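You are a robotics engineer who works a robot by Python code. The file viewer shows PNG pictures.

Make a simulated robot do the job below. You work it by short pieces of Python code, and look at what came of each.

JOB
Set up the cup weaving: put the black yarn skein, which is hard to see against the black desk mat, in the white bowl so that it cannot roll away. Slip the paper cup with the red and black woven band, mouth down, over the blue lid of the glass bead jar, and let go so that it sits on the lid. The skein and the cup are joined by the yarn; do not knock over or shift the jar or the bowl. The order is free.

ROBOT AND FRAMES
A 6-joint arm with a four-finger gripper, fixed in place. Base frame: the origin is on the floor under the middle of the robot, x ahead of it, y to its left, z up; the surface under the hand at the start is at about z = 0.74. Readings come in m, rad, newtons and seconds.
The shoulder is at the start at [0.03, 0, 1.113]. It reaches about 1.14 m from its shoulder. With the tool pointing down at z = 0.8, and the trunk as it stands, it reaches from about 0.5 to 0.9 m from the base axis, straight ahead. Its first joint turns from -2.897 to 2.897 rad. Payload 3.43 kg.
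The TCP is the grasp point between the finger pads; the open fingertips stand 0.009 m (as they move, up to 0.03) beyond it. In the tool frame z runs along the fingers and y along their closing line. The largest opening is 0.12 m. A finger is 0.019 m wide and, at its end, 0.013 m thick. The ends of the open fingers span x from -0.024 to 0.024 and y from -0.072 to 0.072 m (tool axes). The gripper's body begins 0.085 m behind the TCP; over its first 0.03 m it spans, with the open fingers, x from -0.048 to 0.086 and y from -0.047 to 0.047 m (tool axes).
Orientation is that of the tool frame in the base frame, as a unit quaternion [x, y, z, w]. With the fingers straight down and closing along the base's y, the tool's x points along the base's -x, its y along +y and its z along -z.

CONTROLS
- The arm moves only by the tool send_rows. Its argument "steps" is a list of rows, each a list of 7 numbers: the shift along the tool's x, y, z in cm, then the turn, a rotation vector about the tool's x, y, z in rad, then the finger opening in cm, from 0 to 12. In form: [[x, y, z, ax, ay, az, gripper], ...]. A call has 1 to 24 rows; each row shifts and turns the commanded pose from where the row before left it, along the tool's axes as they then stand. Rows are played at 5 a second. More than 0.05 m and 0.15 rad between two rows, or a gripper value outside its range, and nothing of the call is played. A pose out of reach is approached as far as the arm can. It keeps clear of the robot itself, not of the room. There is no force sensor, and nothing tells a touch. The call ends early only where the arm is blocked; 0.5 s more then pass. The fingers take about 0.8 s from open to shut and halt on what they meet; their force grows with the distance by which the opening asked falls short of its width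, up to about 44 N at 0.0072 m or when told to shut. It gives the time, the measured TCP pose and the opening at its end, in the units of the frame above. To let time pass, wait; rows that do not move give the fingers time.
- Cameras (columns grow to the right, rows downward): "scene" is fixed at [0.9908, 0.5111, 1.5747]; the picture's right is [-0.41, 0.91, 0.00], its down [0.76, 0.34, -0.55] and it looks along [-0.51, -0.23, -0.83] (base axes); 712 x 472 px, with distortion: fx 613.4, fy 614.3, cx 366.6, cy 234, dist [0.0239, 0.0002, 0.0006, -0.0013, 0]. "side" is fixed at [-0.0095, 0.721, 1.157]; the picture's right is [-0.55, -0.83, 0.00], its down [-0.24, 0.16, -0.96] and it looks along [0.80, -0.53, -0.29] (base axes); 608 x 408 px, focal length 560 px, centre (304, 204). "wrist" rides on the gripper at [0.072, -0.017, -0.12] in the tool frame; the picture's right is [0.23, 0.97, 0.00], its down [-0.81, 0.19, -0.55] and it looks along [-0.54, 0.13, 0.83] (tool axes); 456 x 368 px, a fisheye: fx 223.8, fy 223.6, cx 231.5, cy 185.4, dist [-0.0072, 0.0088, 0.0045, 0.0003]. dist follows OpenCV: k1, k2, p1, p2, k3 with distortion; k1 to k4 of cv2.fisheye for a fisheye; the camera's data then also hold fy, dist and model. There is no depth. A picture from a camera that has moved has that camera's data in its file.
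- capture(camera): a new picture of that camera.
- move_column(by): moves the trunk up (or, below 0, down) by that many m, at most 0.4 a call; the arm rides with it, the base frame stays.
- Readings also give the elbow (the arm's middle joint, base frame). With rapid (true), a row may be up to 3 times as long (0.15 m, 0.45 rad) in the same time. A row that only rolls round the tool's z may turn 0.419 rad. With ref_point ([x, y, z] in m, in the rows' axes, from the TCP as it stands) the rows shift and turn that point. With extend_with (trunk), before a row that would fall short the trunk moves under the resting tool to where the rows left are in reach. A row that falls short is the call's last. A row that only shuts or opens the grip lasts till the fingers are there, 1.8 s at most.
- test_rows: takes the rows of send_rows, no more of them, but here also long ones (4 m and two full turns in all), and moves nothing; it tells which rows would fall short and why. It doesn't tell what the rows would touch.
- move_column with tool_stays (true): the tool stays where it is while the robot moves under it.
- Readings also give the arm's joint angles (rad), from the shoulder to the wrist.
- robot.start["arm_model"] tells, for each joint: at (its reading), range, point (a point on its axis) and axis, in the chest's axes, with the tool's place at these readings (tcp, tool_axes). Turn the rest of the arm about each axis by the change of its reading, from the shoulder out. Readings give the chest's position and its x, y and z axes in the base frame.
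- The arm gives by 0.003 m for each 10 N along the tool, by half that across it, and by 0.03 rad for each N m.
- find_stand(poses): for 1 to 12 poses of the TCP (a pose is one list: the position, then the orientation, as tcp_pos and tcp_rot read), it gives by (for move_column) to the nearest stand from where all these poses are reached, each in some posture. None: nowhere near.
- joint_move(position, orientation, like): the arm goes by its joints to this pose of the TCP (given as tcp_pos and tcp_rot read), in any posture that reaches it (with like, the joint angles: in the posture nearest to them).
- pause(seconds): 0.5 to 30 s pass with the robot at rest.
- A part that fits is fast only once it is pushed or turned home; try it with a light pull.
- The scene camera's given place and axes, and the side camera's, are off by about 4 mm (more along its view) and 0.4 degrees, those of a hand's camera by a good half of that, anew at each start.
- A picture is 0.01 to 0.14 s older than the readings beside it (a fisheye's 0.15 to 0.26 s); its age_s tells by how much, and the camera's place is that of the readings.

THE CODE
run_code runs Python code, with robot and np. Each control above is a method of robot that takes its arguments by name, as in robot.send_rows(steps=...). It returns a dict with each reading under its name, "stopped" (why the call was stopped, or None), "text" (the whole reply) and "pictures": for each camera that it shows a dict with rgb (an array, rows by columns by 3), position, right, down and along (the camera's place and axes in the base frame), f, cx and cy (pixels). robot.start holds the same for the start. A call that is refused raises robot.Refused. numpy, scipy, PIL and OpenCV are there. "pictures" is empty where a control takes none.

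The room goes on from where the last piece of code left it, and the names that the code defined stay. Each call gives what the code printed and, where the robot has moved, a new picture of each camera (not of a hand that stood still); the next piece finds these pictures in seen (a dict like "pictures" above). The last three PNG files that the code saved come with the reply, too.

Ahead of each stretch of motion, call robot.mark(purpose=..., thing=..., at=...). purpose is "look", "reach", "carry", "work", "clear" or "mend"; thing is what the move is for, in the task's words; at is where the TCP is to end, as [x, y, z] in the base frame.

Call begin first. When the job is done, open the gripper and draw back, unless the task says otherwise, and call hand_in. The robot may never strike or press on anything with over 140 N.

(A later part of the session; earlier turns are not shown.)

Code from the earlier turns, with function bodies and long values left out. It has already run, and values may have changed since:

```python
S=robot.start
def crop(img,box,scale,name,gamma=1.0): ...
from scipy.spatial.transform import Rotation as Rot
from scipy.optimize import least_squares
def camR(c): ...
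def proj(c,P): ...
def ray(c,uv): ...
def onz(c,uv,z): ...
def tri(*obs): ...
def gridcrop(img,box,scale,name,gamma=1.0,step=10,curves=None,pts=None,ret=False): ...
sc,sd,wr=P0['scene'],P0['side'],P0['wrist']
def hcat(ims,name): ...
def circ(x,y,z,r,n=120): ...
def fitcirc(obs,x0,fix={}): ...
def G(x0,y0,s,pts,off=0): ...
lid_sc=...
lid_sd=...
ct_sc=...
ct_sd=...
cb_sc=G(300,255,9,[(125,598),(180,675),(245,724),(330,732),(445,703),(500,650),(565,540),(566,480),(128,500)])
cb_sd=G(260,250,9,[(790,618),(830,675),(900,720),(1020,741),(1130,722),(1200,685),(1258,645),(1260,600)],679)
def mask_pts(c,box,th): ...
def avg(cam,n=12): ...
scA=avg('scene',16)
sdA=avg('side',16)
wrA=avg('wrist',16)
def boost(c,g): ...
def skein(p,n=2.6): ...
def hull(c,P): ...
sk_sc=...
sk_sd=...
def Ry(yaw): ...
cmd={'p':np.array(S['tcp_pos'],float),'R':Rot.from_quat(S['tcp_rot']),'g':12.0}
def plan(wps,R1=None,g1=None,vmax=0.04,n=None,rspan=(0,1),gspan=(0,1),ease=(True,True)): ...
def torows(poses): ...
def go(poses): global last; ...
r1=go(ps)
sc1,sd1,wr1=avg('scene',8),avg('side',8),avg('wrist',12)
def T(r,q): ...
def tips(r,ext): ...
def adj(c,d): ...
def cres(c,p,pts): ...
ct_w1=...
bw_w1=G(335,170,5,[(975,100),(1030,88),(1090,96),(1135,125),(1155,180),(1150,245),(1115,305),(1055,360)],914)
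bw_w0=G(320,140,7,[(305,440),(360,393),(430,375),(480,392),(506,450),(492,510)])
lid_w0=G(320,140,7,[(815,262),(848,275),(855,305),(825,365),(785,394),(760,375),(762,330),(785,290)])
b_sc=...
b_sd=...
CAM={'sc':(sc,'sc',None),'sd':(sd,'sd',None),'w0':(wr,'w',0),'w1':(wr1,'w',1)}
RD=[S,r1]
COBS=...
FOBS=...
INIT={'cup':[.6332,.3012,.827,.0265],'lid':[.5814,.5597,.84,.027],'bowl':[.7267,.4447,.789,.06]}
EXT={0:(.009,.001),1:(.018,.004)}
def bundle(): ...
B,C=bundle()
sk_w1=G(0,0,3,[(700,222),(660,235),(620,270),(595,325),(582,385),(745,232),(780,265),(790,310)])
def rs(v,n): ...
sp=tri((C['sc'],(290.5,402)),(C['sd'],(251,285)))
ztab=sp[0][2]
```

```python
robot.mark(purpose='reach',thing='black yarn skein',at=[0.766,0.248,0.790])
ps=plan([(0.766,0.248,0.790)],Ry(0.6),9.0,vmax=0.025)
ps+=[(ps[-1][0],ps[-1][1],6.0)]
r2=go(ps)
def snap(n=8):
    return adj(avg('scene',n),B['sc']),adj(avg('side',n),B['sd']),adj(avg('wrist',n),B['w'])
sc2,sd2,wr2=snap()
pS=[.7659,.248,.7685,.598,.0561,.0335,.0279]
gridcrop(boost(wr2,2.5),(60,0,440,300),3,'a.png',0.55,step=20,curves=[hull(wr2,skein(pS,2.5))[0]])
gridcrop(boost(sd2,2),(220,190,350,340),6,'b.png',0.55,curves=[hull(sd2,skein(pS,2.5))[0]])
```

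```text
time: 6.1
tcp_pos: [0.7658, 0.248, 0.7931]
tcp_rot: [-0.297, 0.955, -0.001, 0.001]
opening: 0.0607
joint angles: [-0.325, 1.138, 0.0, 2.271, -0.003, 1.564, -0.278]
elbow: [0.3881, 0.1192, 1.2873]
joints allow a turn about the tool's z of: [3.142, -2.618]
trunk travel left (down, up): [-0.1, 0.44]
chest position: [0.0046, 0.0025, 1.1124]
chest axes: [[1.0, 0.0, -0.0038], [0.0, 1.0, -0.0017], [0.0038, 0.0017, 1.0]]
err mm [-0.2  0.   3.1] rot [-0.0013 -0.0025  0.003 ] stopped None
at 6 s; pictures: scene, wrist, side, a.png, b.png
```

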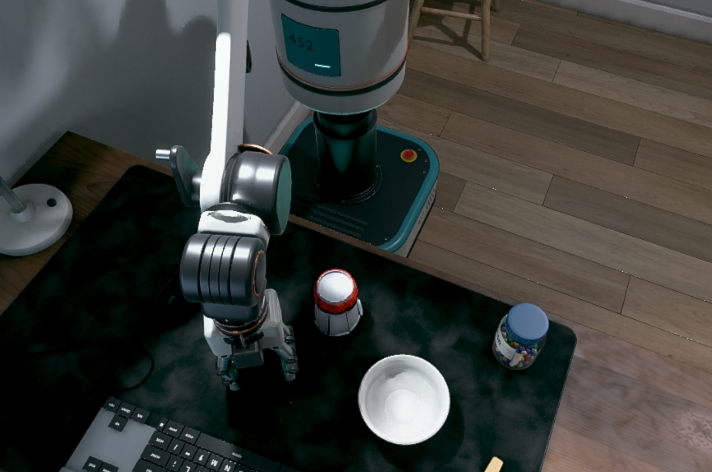

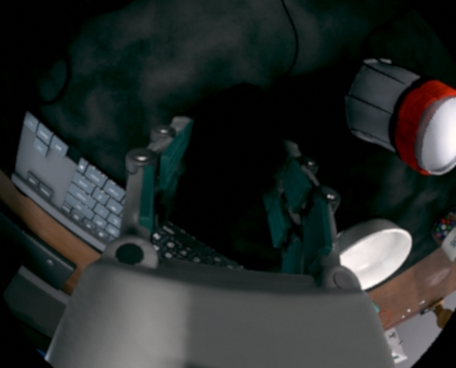

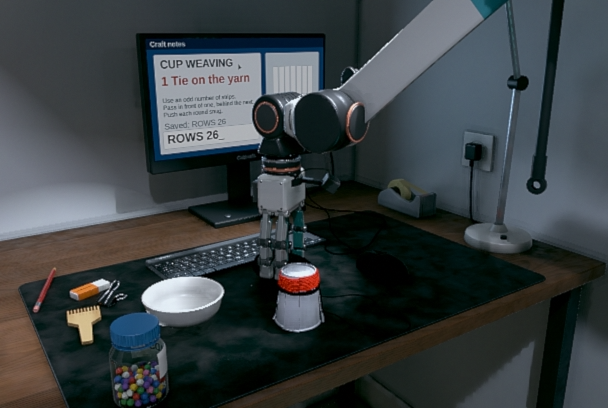

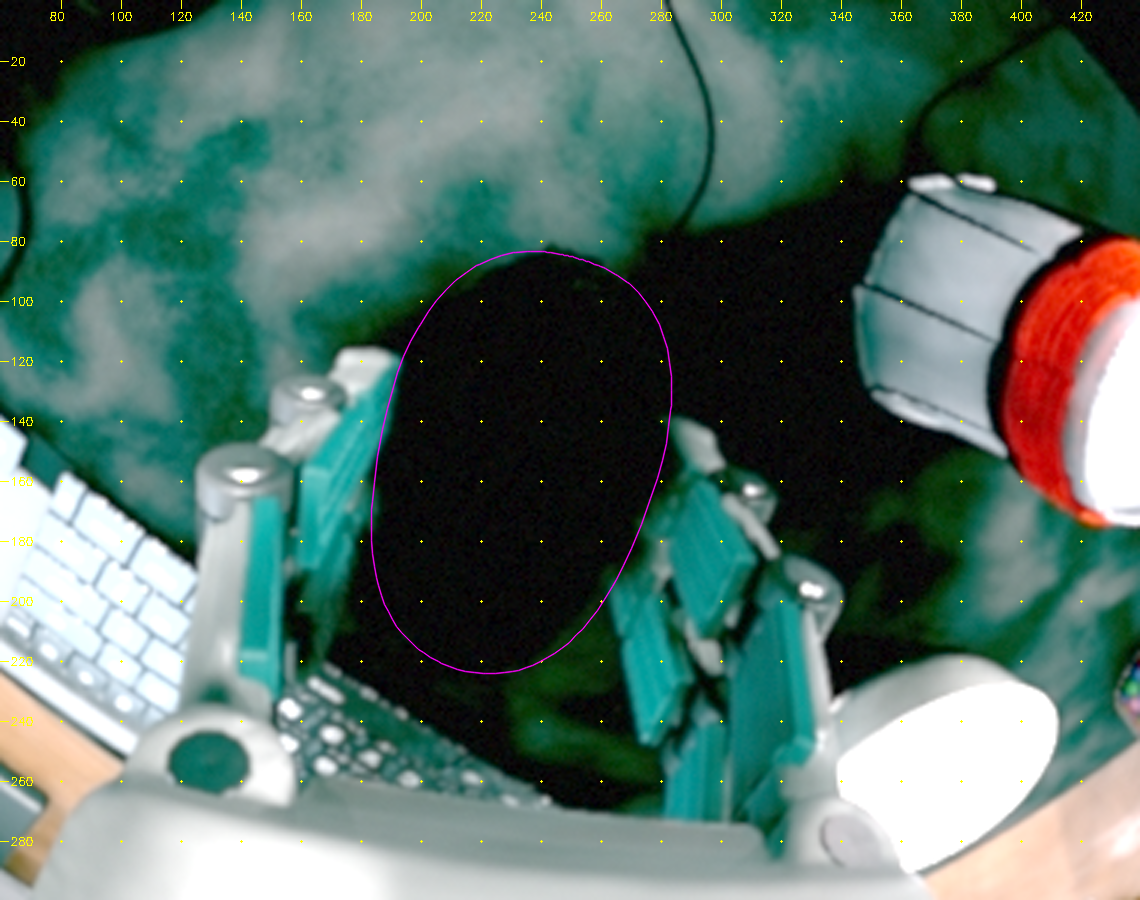

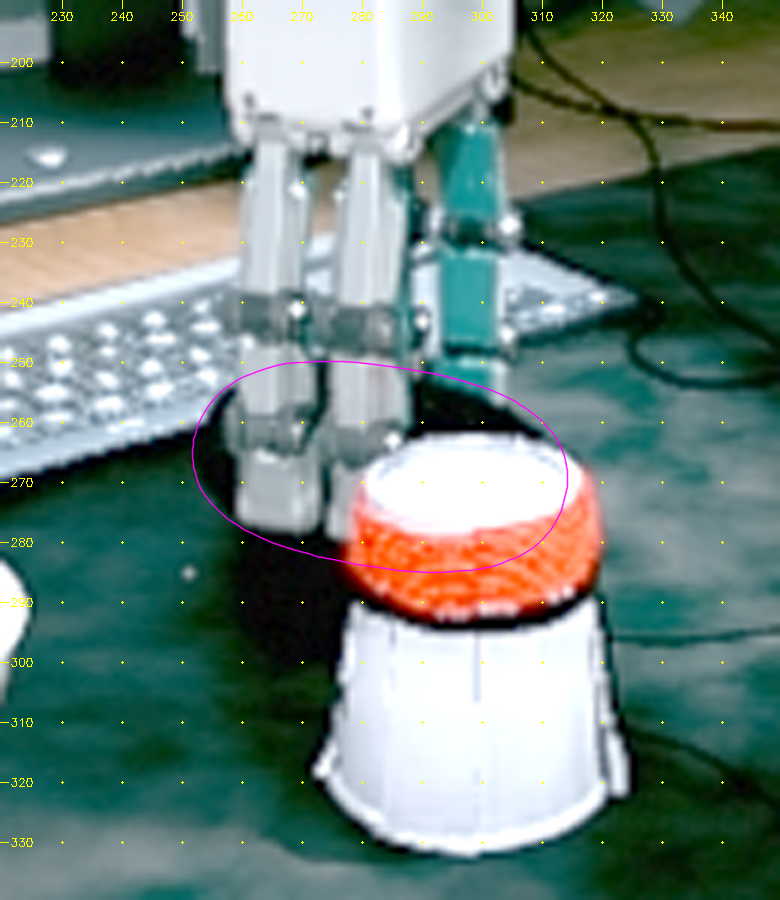

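```python
r2b=go([(cmd['p'],cmd['R'],5.5)])
sc2,sd2,wr2=snap()
gridcrop(boost(wr2,2.5),(120,40,380,280),4,'a.png',0.55,step=20,curves=[hull(wr2,skein(pS,2.5))[0]])
gridcrop(boost(sd2,2),(220,190,350,340),6,'b.png',0.55,curves=[hull(sd2,skein(pS,2.5))[0]],pts=proj(sd2,tips(r2b,.029)))
```

```text
time: 7.4
tcp_pos: [0.7659, 0.247, 0.7909]
tcp_rot: [-0.294, 0.956, 0.0, -0.001]
opening: 0.0556
joint angles: [-0.323, 1.141, 0.0, 2.272, 0.002, 1.567, -0.276]
elbow: [0.3879, 0.1211, 1.2884]
joints allow a turn about the tool's z of: [3.142, -2.618]
trunk travel left (down, up): [-0.1, 0.44]
chest position: [0.005, 0.0027, 1.1123]
chest axes: [[1.0, 0.0, -0.0042], [0.0, 1.0, -0.0019], [0.0042, 0.0019, 1.0]]
err mm [-0.1 -1.   0.9] rot [-0.0006  0.0019 -0.0033] stopped None
at 7 s; pictures: scene, wrist, side, a.png, b.png
```

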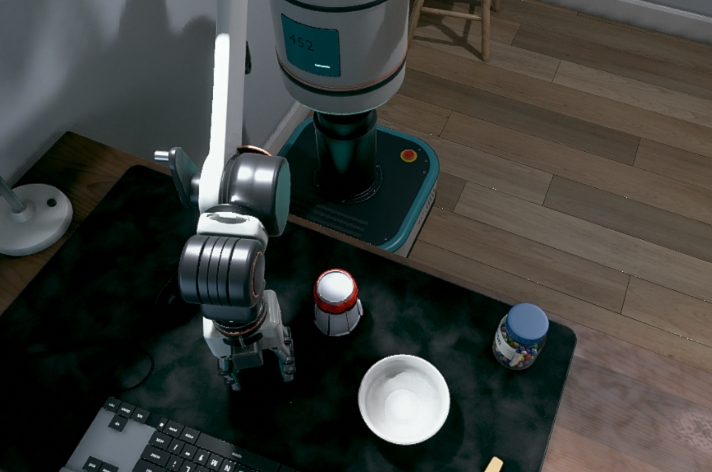

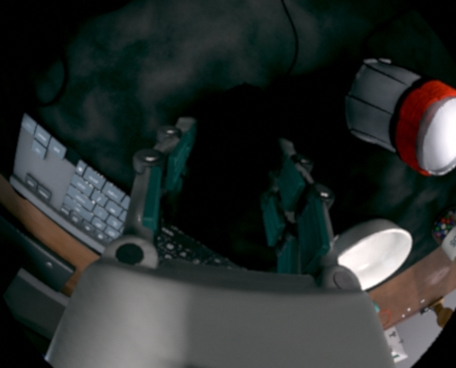

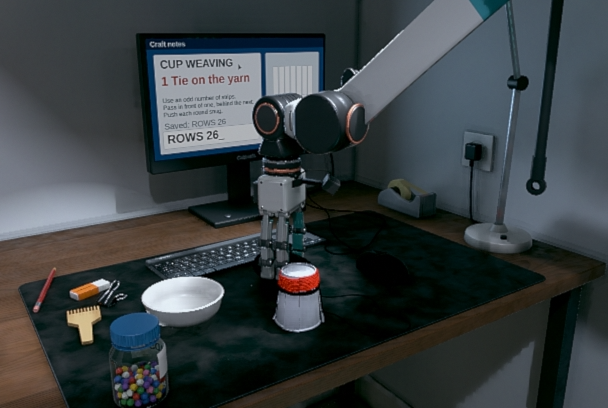

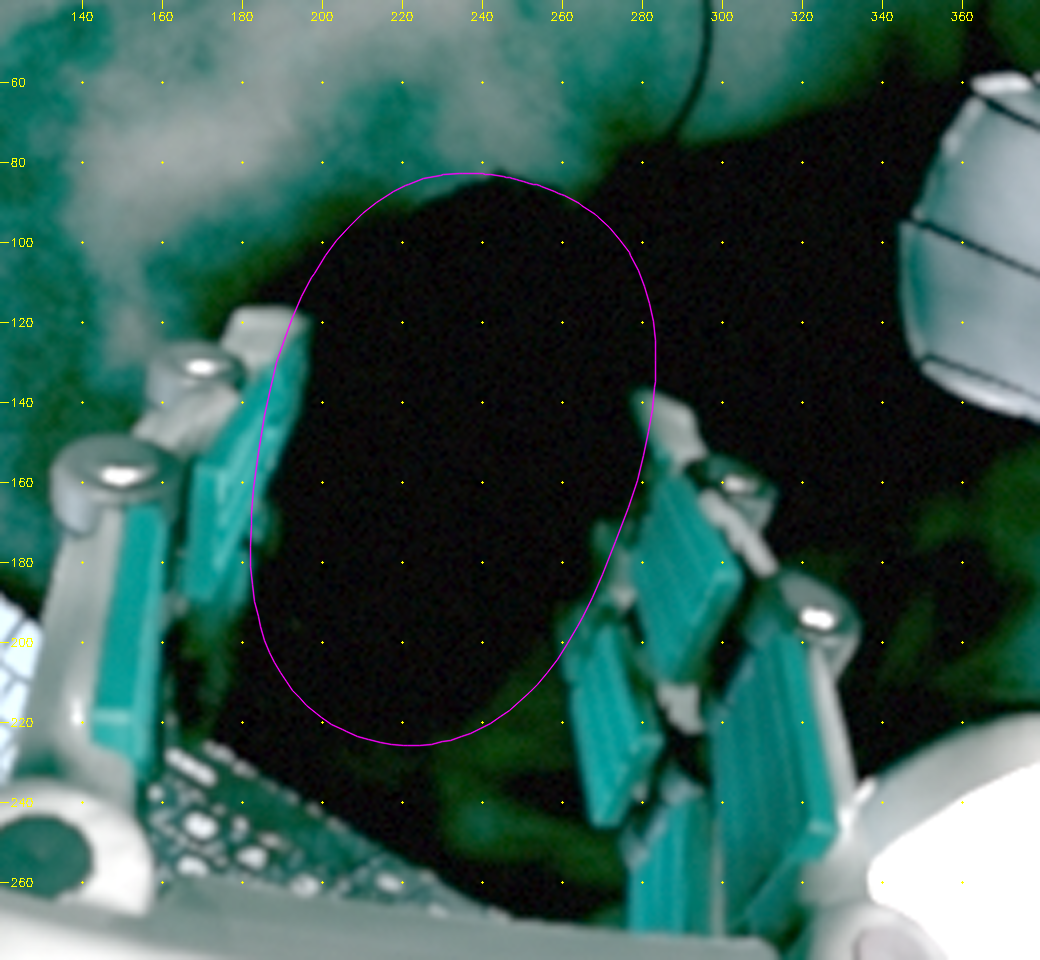

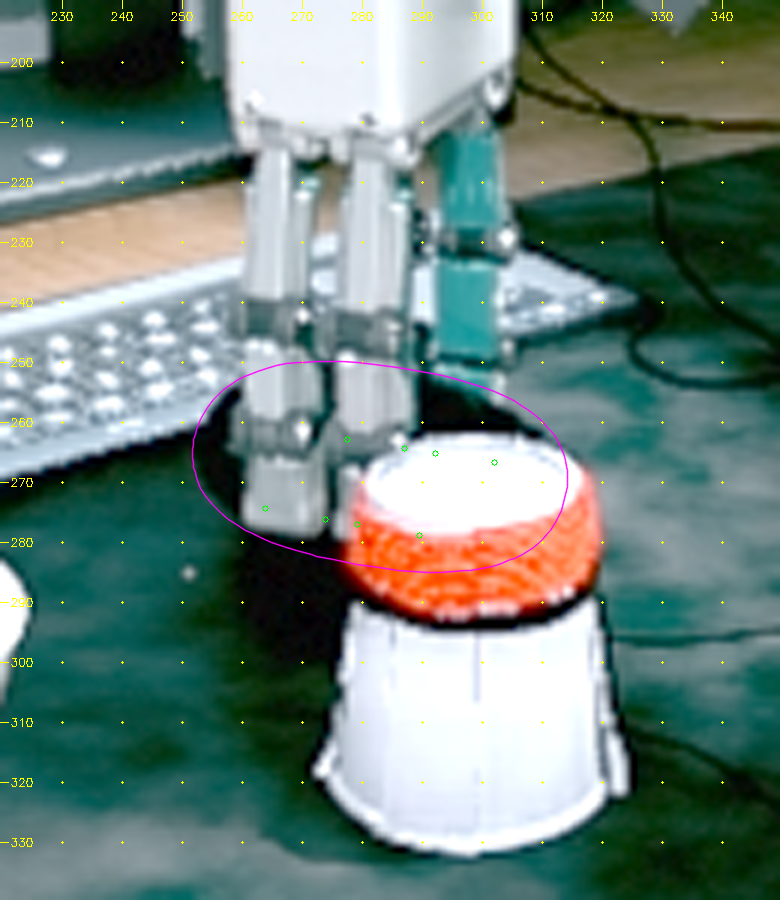

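```python
r2c=go([(cmd['p'],cmd['R'],4.6)])
if r2c['opening']-0.046>0.0012:
    robot.mark(purpose='carry',thing='black yarn skein',at=[0.7293,0.4457,0.855])
    ps=plan([(0.766,0.256,0.835),(0.757,0.33,0.872),(0.735,0.425,0.868),(0.7293,0.4457,0.855)],Ry(0.6),vmax=0.028)
    print(len(ps)); r3=go(ps)
sc3,sd3,wr3=snap()
gridcrop(boost(wr3,1.5),(100,0,400,290),4,'a.png',0.55,step=20,curves=[proj(wr3,circ(*B['bowl']))])
gridcrop(boost(sd3,1.5),(100,160,440,360),4,'b.png',0.55,step=20)
gridcrop(boost(sc3,1.5),(220,200,560,472),4,'c.png',0.55,step=20)
```

```text
time: 7.9
tcp_pos: [0.7658, 0.2475, 0.7913]
tcp_rot: [-0.294, 0.956, 0.0, -0.001]
opening: 0.0472
joint angles: [-0.323, 1.141, 0.0, 2.271, 0.002, 1.569, -0.276]
elbow: [0.3879, 0.1211, 1.2884]
joints allow a turn about the tool's z of: [3.142, -2.618]
trunk travel left (down, up): [-0.1, 0.44]
chest position: [0.005, 0.0027, 1.1124]
chest axes: [[1.0, 0.0, -0.0041], [0.0, 1.0, -0.0019], [0.0041, 0.0019, 1.0]]
err mm [-0.2 -0.5  1.3] rot [-0.0006  0.0019 -0.0033] stopped None
at 8 s; pictures: scene, wrist, side, a.png, b.png, c.png
```

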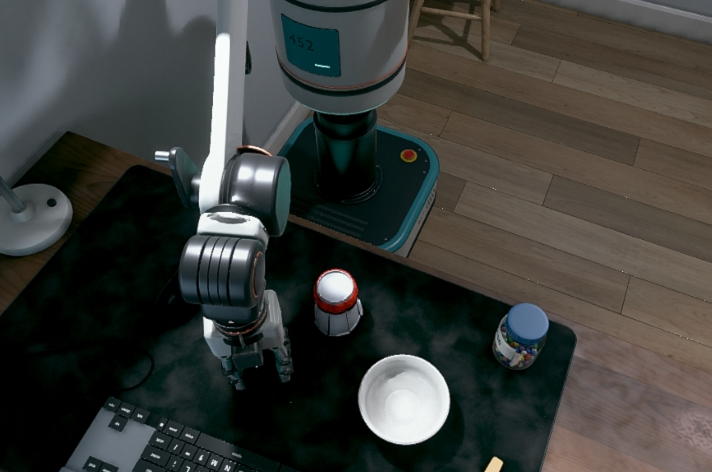

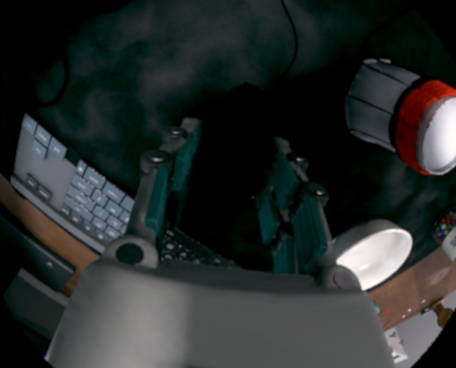

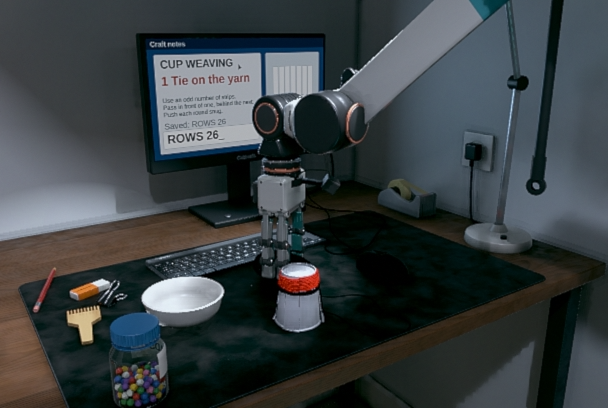

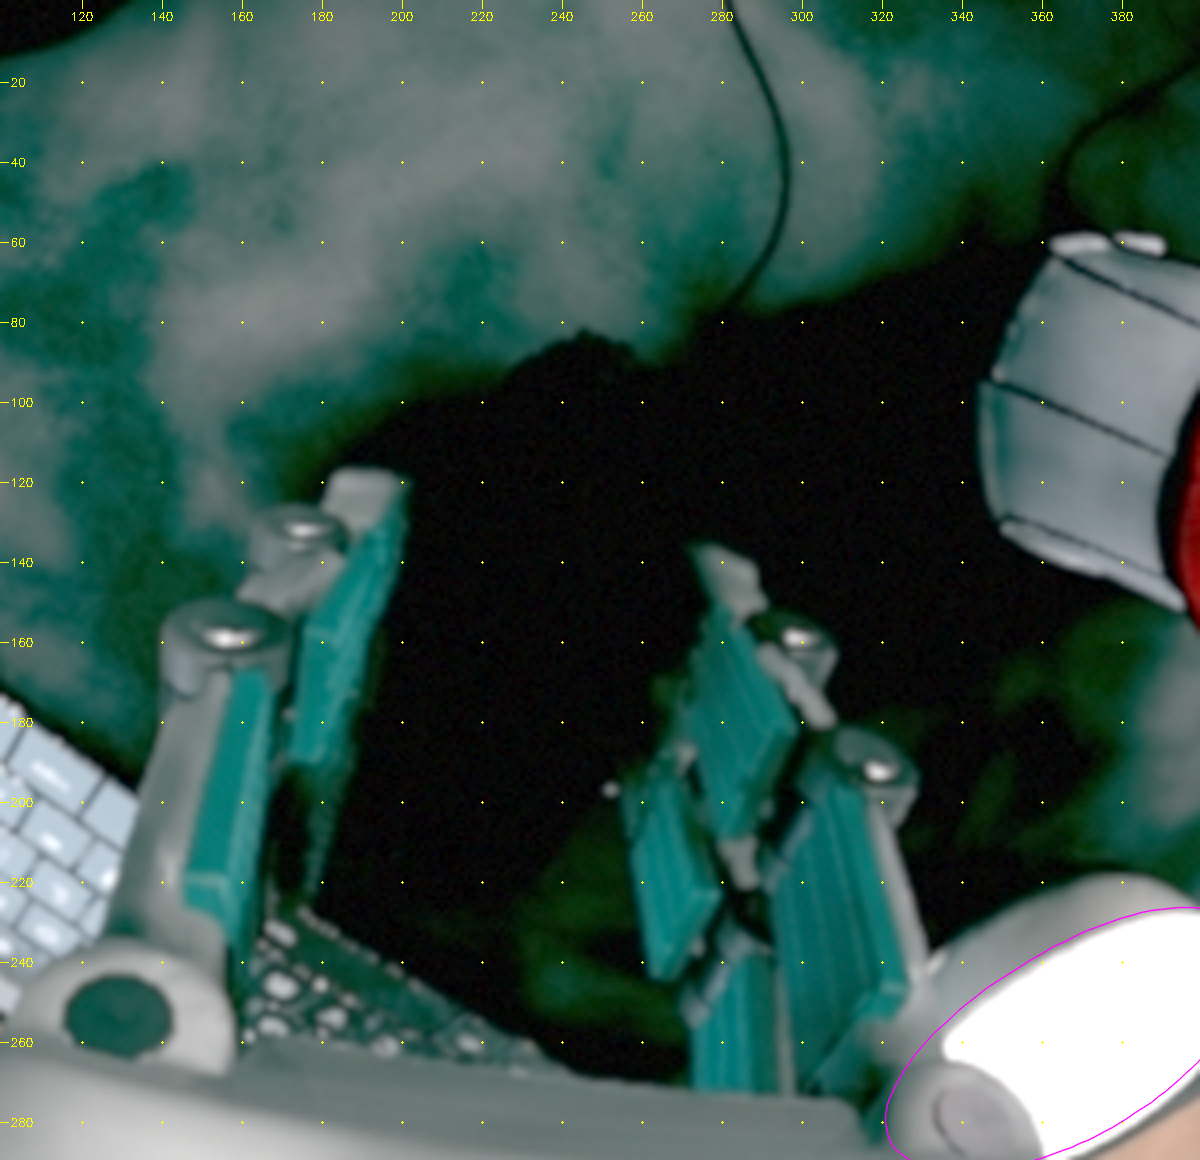

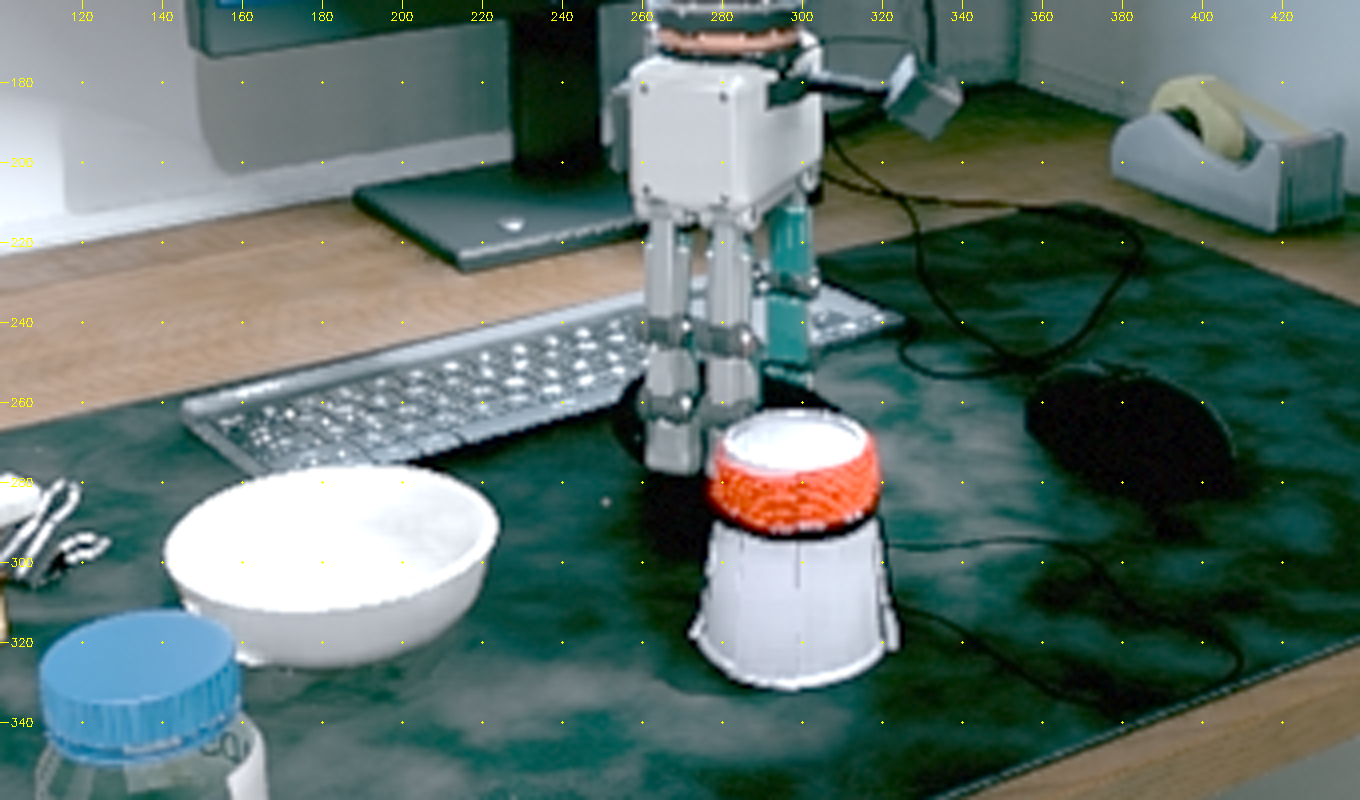

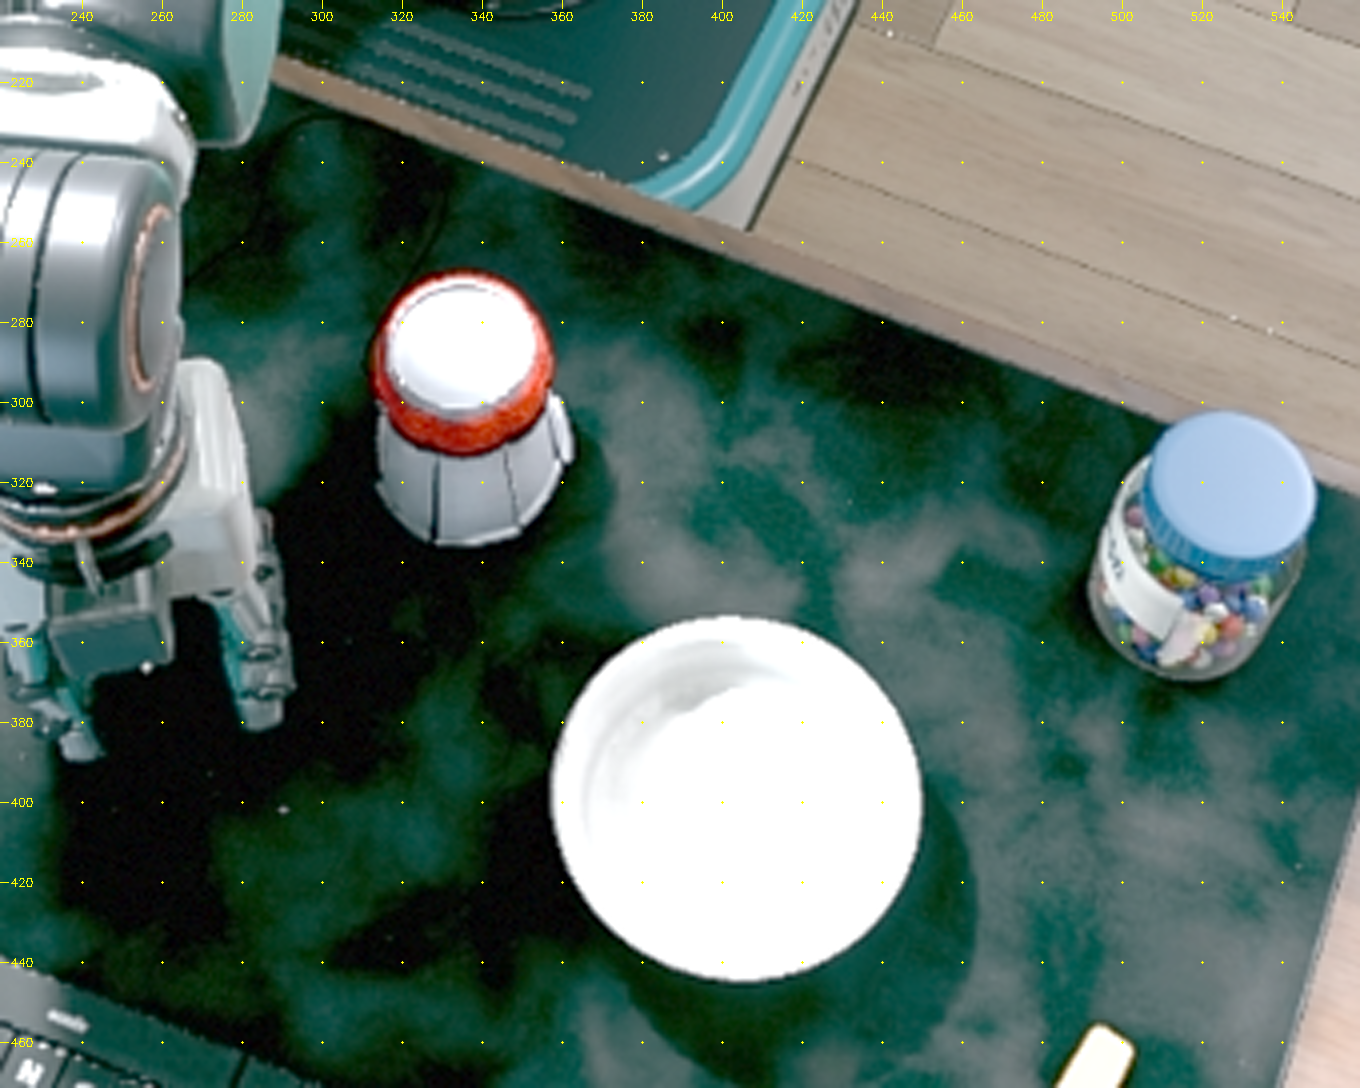

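```python
robot.mark(purpose='carry',thing='black yarn skein',at=[0.7293,0.4457,0.855])
ps=plan([(0.766,0.256,0.835),(0.760,0.33,0.872),(0.737,0.425,0.868),(0.7293,0.4457,0.855)],Ry(0.6),vmax=0.028)
print(len(ps)); r3=go(ps)
sc3,sd3,wr3=snap()
gridcrop(boost(wr3,1.2),(100,0,400,290),4,'a.png',0.55,step=20,curves=[proj(wr3,circ(*B['bowl']))])
gridcrop(boost(sd3,1.2),(100,160,440,360),4,'b.png',0.55,step=20)
gridcrop(boost(sc3,1.2),(220,200,560,472),4,'c.png',0.55,step=20)
```

```text
12
time: 10.8
tcp_pos: [0.7297, 0.4453, 0.8556]
tcp_rot: [-0.294, 0.956, -0.001, -0.001]
opening: 0.0472
joint angles: [-0.567, 1.166, 0.0, 2.04, 0.002, 1.569, -0.031]
elbow: [0.353, 0.2059, 1.2777]
joints allow a turn about the tool's z of: [2.967, -2.967]
trunk travel left (down, up): [-0.1, 0.44]
chest position: [0.0042, 0.0045, 1.1125]
chest axes: [[1.0, 0.0, -0.0039], [0.0, 1.0, -0.0029], [0.0039, 0.0029, 1.0]]
err mm [ 0.4 -0.4  0.6] rot [-0.0025  0.0013 -0.0033] stopped None
at 11 s; pictures: scene, wrist, side, a.png, b.png, c.png
```

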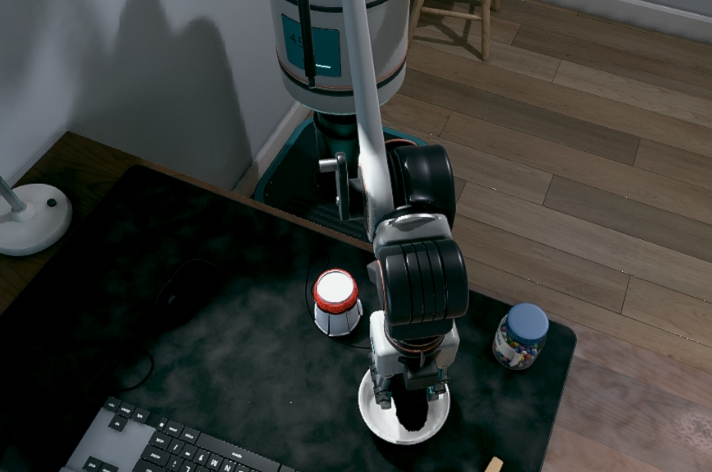

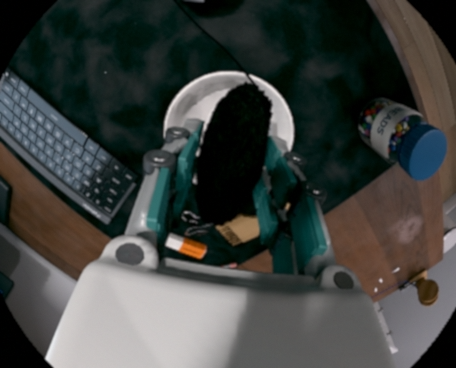

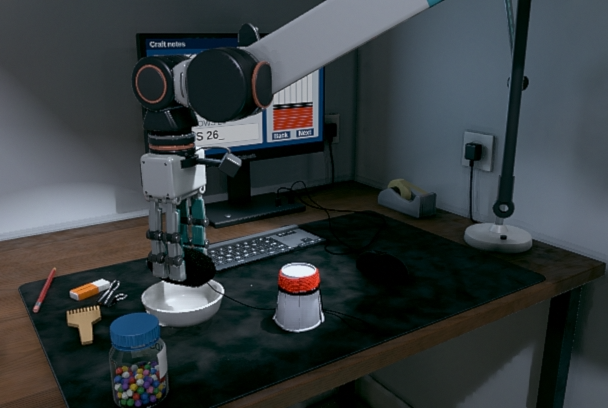

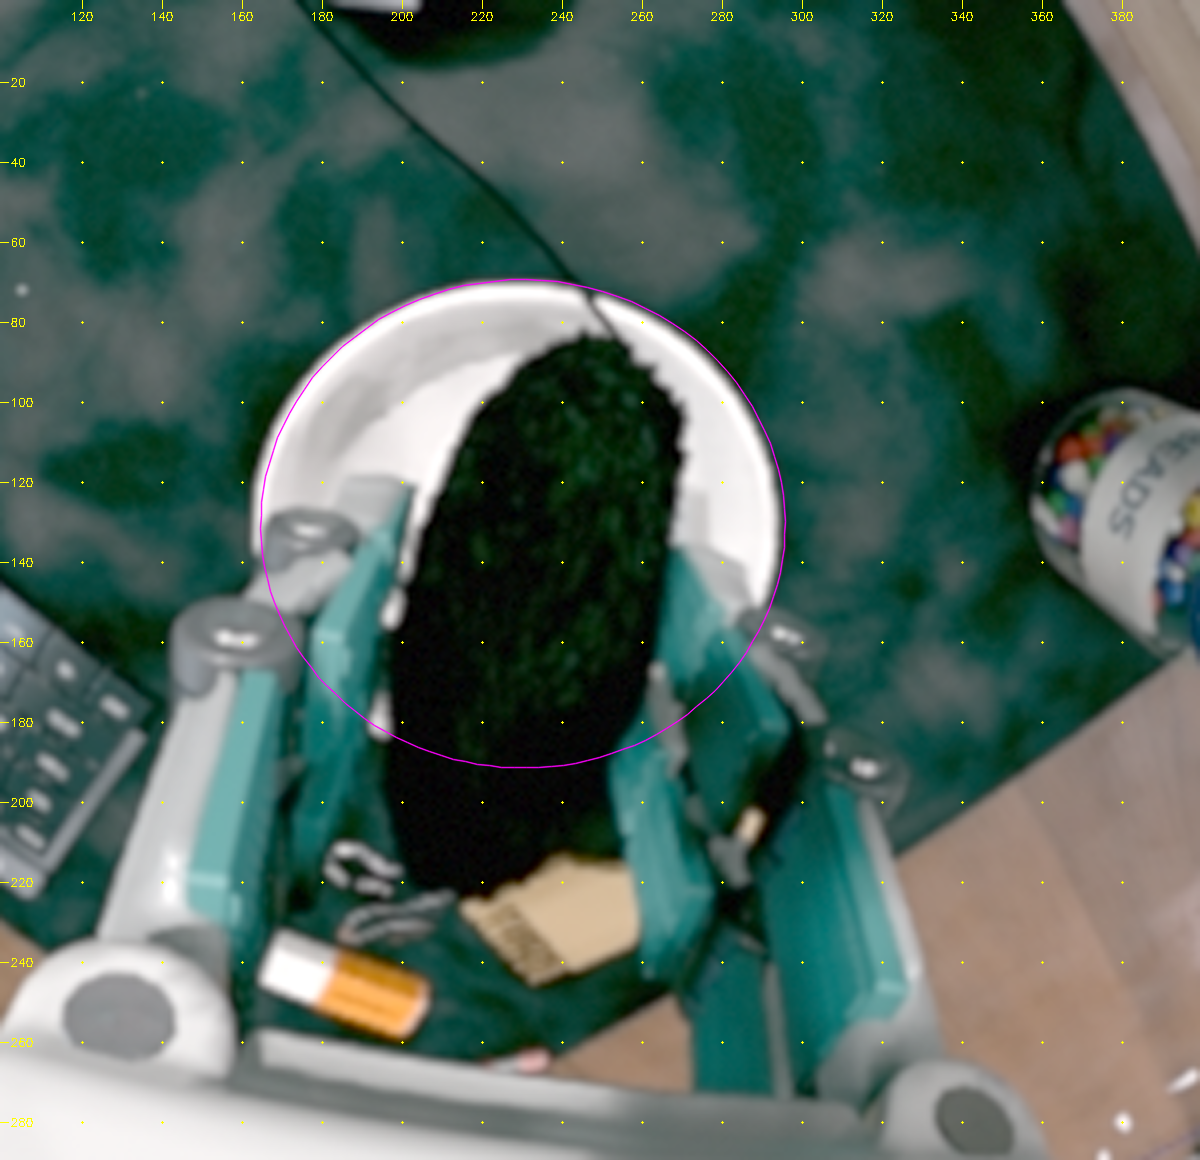

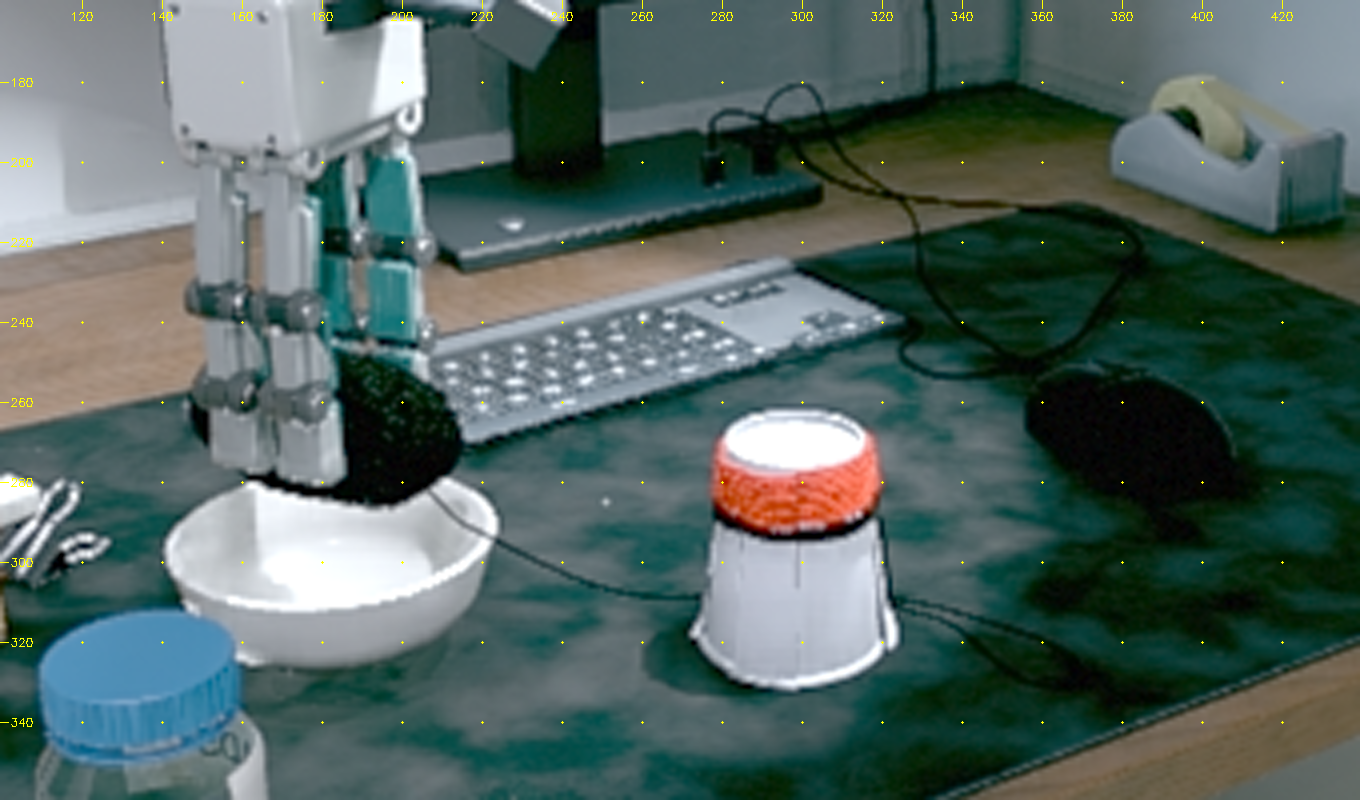

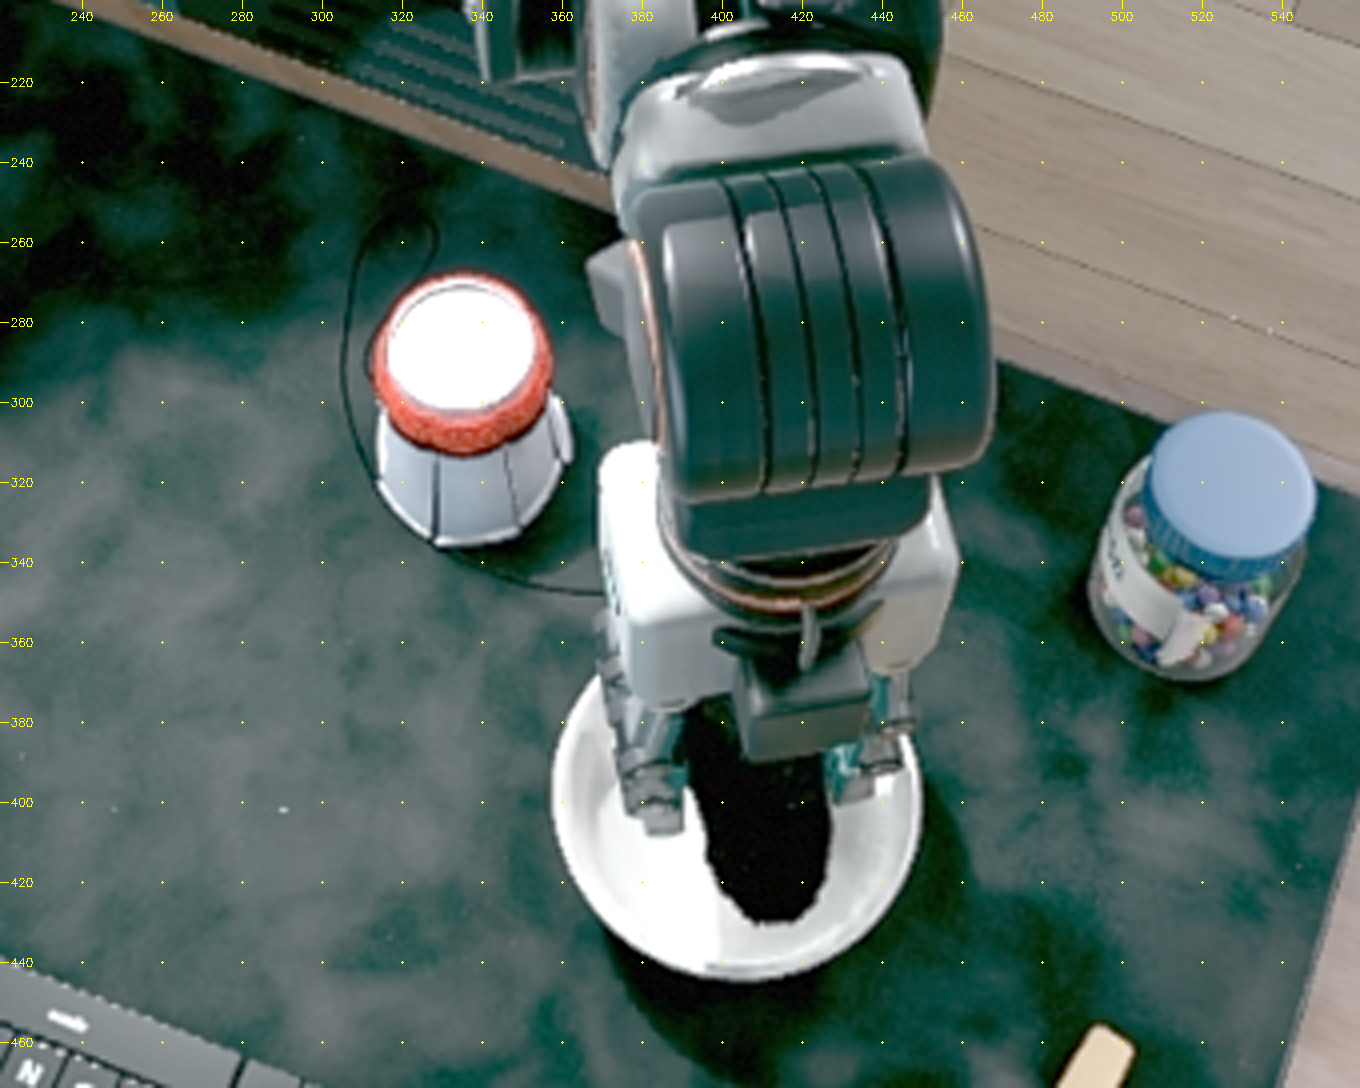

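```python
def raw(c,k):
    # undo adj
    d=B[k];R2=camR(c);R=R2@Rot.from_rotvec(d[3:]).as_matrix().T
    c2=dict(c);c2['position']=c['position']-R@d[:3];c2['right'],c2['down'],c2['along']=R.T;return c2
RD.append(r3);CAM['w3']=(raw(wr3,'w'),'w',2)
bw_w3=G(100,0,4,[(252,540),(258,460),(300,375),(380,315),(460,285),(530,279),(610,295),(700,350),(760,430),(781,510),(775,590)])
COBS.append(('bowl','w3',bw_w3))
B,C=bundle()
s_w=G(100,0,4,[(588,333),(540,352),(480,405),(440,490),(405,580),(388,680),(390,800),(410,865),(470,897),(525,875),(640,365),(682,410),(678,490)])
s_sc=G(220,200,4,[(700,800),(708,865),(735,905),(770,923),(805,915),(826,875),(830,810)])
s_sd=G(100,160,4,[(188,405),(197,437),(260,483),(330,497),(385,505),(430,487),(458,455),(461,425),(440,388),(400,362)])
def rs(v,n):
    P=skein(v,n);o=[]
    for c,pts in((C['sc'],s_sc),(C['sd'],s_sd),(C['w3'],s_w)):
        _,h=hull(c,P);o+=list((np.array(pts)@h.equations[:,:2].T+h.equations[:,2]).max(1))
    return o
for n in (2,2.3,2.6):
    r=least_squares(rs,[.729,.446,.833,.6,.055,.024,.028],args=(n,),x_scale=[.01,.01,.01,.2,.01,.01,.01]);print(n,r.x.round(4),np.sqrt(np.mean(r.fun**2)))
print('floor ring',fitcirc([(C['sc'],G(350,345,6,[(212,380),(235,300),(315,266),(400,305),(424,380),(395,450),(320,480),(240,448)]))],[*B['bowl'][:2],.75,.024],{0:B['bowl'][0]}))
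```

```text
cup sc 0.16; cup sd 0.41; cup w1 0.28; lid sc 0.2; lid sd 0.15; lid w0 0.74; bowl sc 0.3; bowl sd 0.18; bowl w1 0.4; bowl w0 0.61; bowl w3 0.46; w1 1 [ 0.6 -0.4]; w1 1 [-0.2 -0.6]; w1 1 [-0.6  1.1]; w1 1 [-0.2  1.6]; w1 1 [ 0.1 -1. ]; w1 1 [ 0.2 -0.9]; w1 1 [0.4 0.2]; w1 1 [0.1 0.1]; sd 1 [0.4 0.2]; sd 1 [ 0.7 -0.2]; sd 1 [ 0.3 -0.1]; sd 0 [-0.5 -0.3]; sd 0 [-0.2  0.2]; sd 0 [-0.  -0.2]; sd 0 [0.1 0. ]; sc 0 [ 0.2 -0.1]; sc 0 [-0.3  0.1]; sc 0 [ 0.7 -0.2]; sc 0 [ 0.3 -0.5]; sc 1 [0.2 1.3]; sc 1 [-0.3  0.4]; sc 1 [-0.4  0.3]; 
sc [ 0.0004  0.0005 -0.0054 -0.002  -0.001   0.0035] [2.3 2.4 2.2 2.8 2.7 2.1]
sd [ 0.0009 -0.0007  0.0031 -0.0021  0.0001 -0.0006] [2.1 2.2 2.7 2.4 2.3 2.5]
w [ 0.0015  0.001  -0.0008  0.0001 -0.0012  0.0003] [0.5 0.9 1.3 2.6 2.4 2.2]
dw [-0.0005] [0.4]
p0 [ 0.0009 -0.0009 -0.0001  0.0006 -0.     -0.0008] [0.9 1.  1.  2.3 2.8 2.4]
p1 [-0.0007  0.0005  0.0009 -0.0014 -0.0002 -0.0023] [0.8 0.8 0.9 2.6 2.8 2.5]
p2 [-0.0005  0.0005 -0.001   0.0002  0.0001 -0.    ] [0.9 0.9 1.  3.  3.  3. ]
e0 [0.0093] [0.9]
e1 [0.0206] [1.6]
cup [0.635  0.3003 0.8251 0.0265] [0.8 0.8 1.6 0.2]
lid [0.5837 0.5597 0.8385 0.0272] [1.1 1.2 1.7 0.2]
bowl [0.7298 0.4451 0.7874 0.0607] [0.9 1.  1.8 0.3]
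2 [0.7289 0.4466 0.8333 0.5818 0.0572 0.0229 0.03  ] 1.1053324685452095
2.3 [0.7289 0.4464 0.8328 0.5813 0.0559 0.022  0.0286] 0.9690097304800329
2.6 [0.7289 0.4463 0.8325 0.5795 0.055  0.0214 0.0277] 1.001976678922015
floor ring (array([0.7298, 0.4452, 0.7489, 0.0246]), 0.2)
at 11 s; pictures: none, as the robot has not moved
```

```python
robot.mark(purpose='carry',thing='black yarn skein',at=[0.730,0.4447,0.803])
ps=plan([(0.730,0.4447,0.803)],vmax=0.016)
print(len(ps)); go(ps)
robot.mark(purpose='clear',thing='black yarn skein',at=[0.730,0.4447,0.803])
r4=go([(cmd['p'],cmd['R'],6.4)])
sc4,sd4,wr4=snap()
gridcrop(boost(wr4,1.2),(100,30,400,290),4,'a.png',0.55,step=20,curves=[proj(wr4,circ(*B['bowl']))])
hcat([gridcrop(boost(sd4,1.2),(120,220,250,340),5,None,0.55,step=20,curves=[proj(sd4,circ(*B['bowl']))],ret=True),gridcrop(boost(sc4,1.2),(340,330,470,460),5,None,0.55,step=20,curves=[proj(sc4,circ(*B['bowl']))],ret=True)],'b.png')
```

```text
6
time: 12.3
tcp_pos: [0.7286, 0.4444, 0.8097]
tcp_rot: [-0.296, 0.955, 0.0, -0.002]
opening: 0.0497
joint angles: [-0.565, 1.239, 0.0, 2.096, 0.002, 1.571, -0.037]
elbow: [0.3623, 0.2087, 1.2492]
joints allow a turn about the tool's z of: [2.967, -2.967]
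trunk travel left (down, up): [-0.1, 0.44]
chest position: [0.0038, 0.0027, 1.1129]
chest axes: [[1.0, 0.0, -0.003], [0.0, 1.0, -0.0023], [0.003, 0.0023, 1.0]]
err mm [-1.4 -0.3  6.7] rot [-0.0012  0.0038  0.0011] stopped None
time: 13.5
tcp_pos: [0.7289, 0.4438, 0.8047]
tcp_rot: [-0.297, 0.955, 0.001, 0.0]
opening: 0.0664
joint angles: [-0.565, 1.239, 0.0, 2.107, 0.003, 1.566, -0.037]
elbow: [0.3623, 0.2087, 1.2492]
joints allow a turn about the tool's z of: [2.967, -2.967]
trunk travel left (down, up): [-0.1, 0.44]
chest position: [0.0039, 0.003, 1.113]
chest axes: [[1.0, 0.0, -0.0039], [0.0, 1.0, -0.0028], [0.0039, 0.0028, 1.0]]
err mm [-1.1 -0.9  1.7] rot [0.0019 0.0006 0.003 ] stopped None
at 13 s; pictures: scene, wrist, side, a.png, b.png
```

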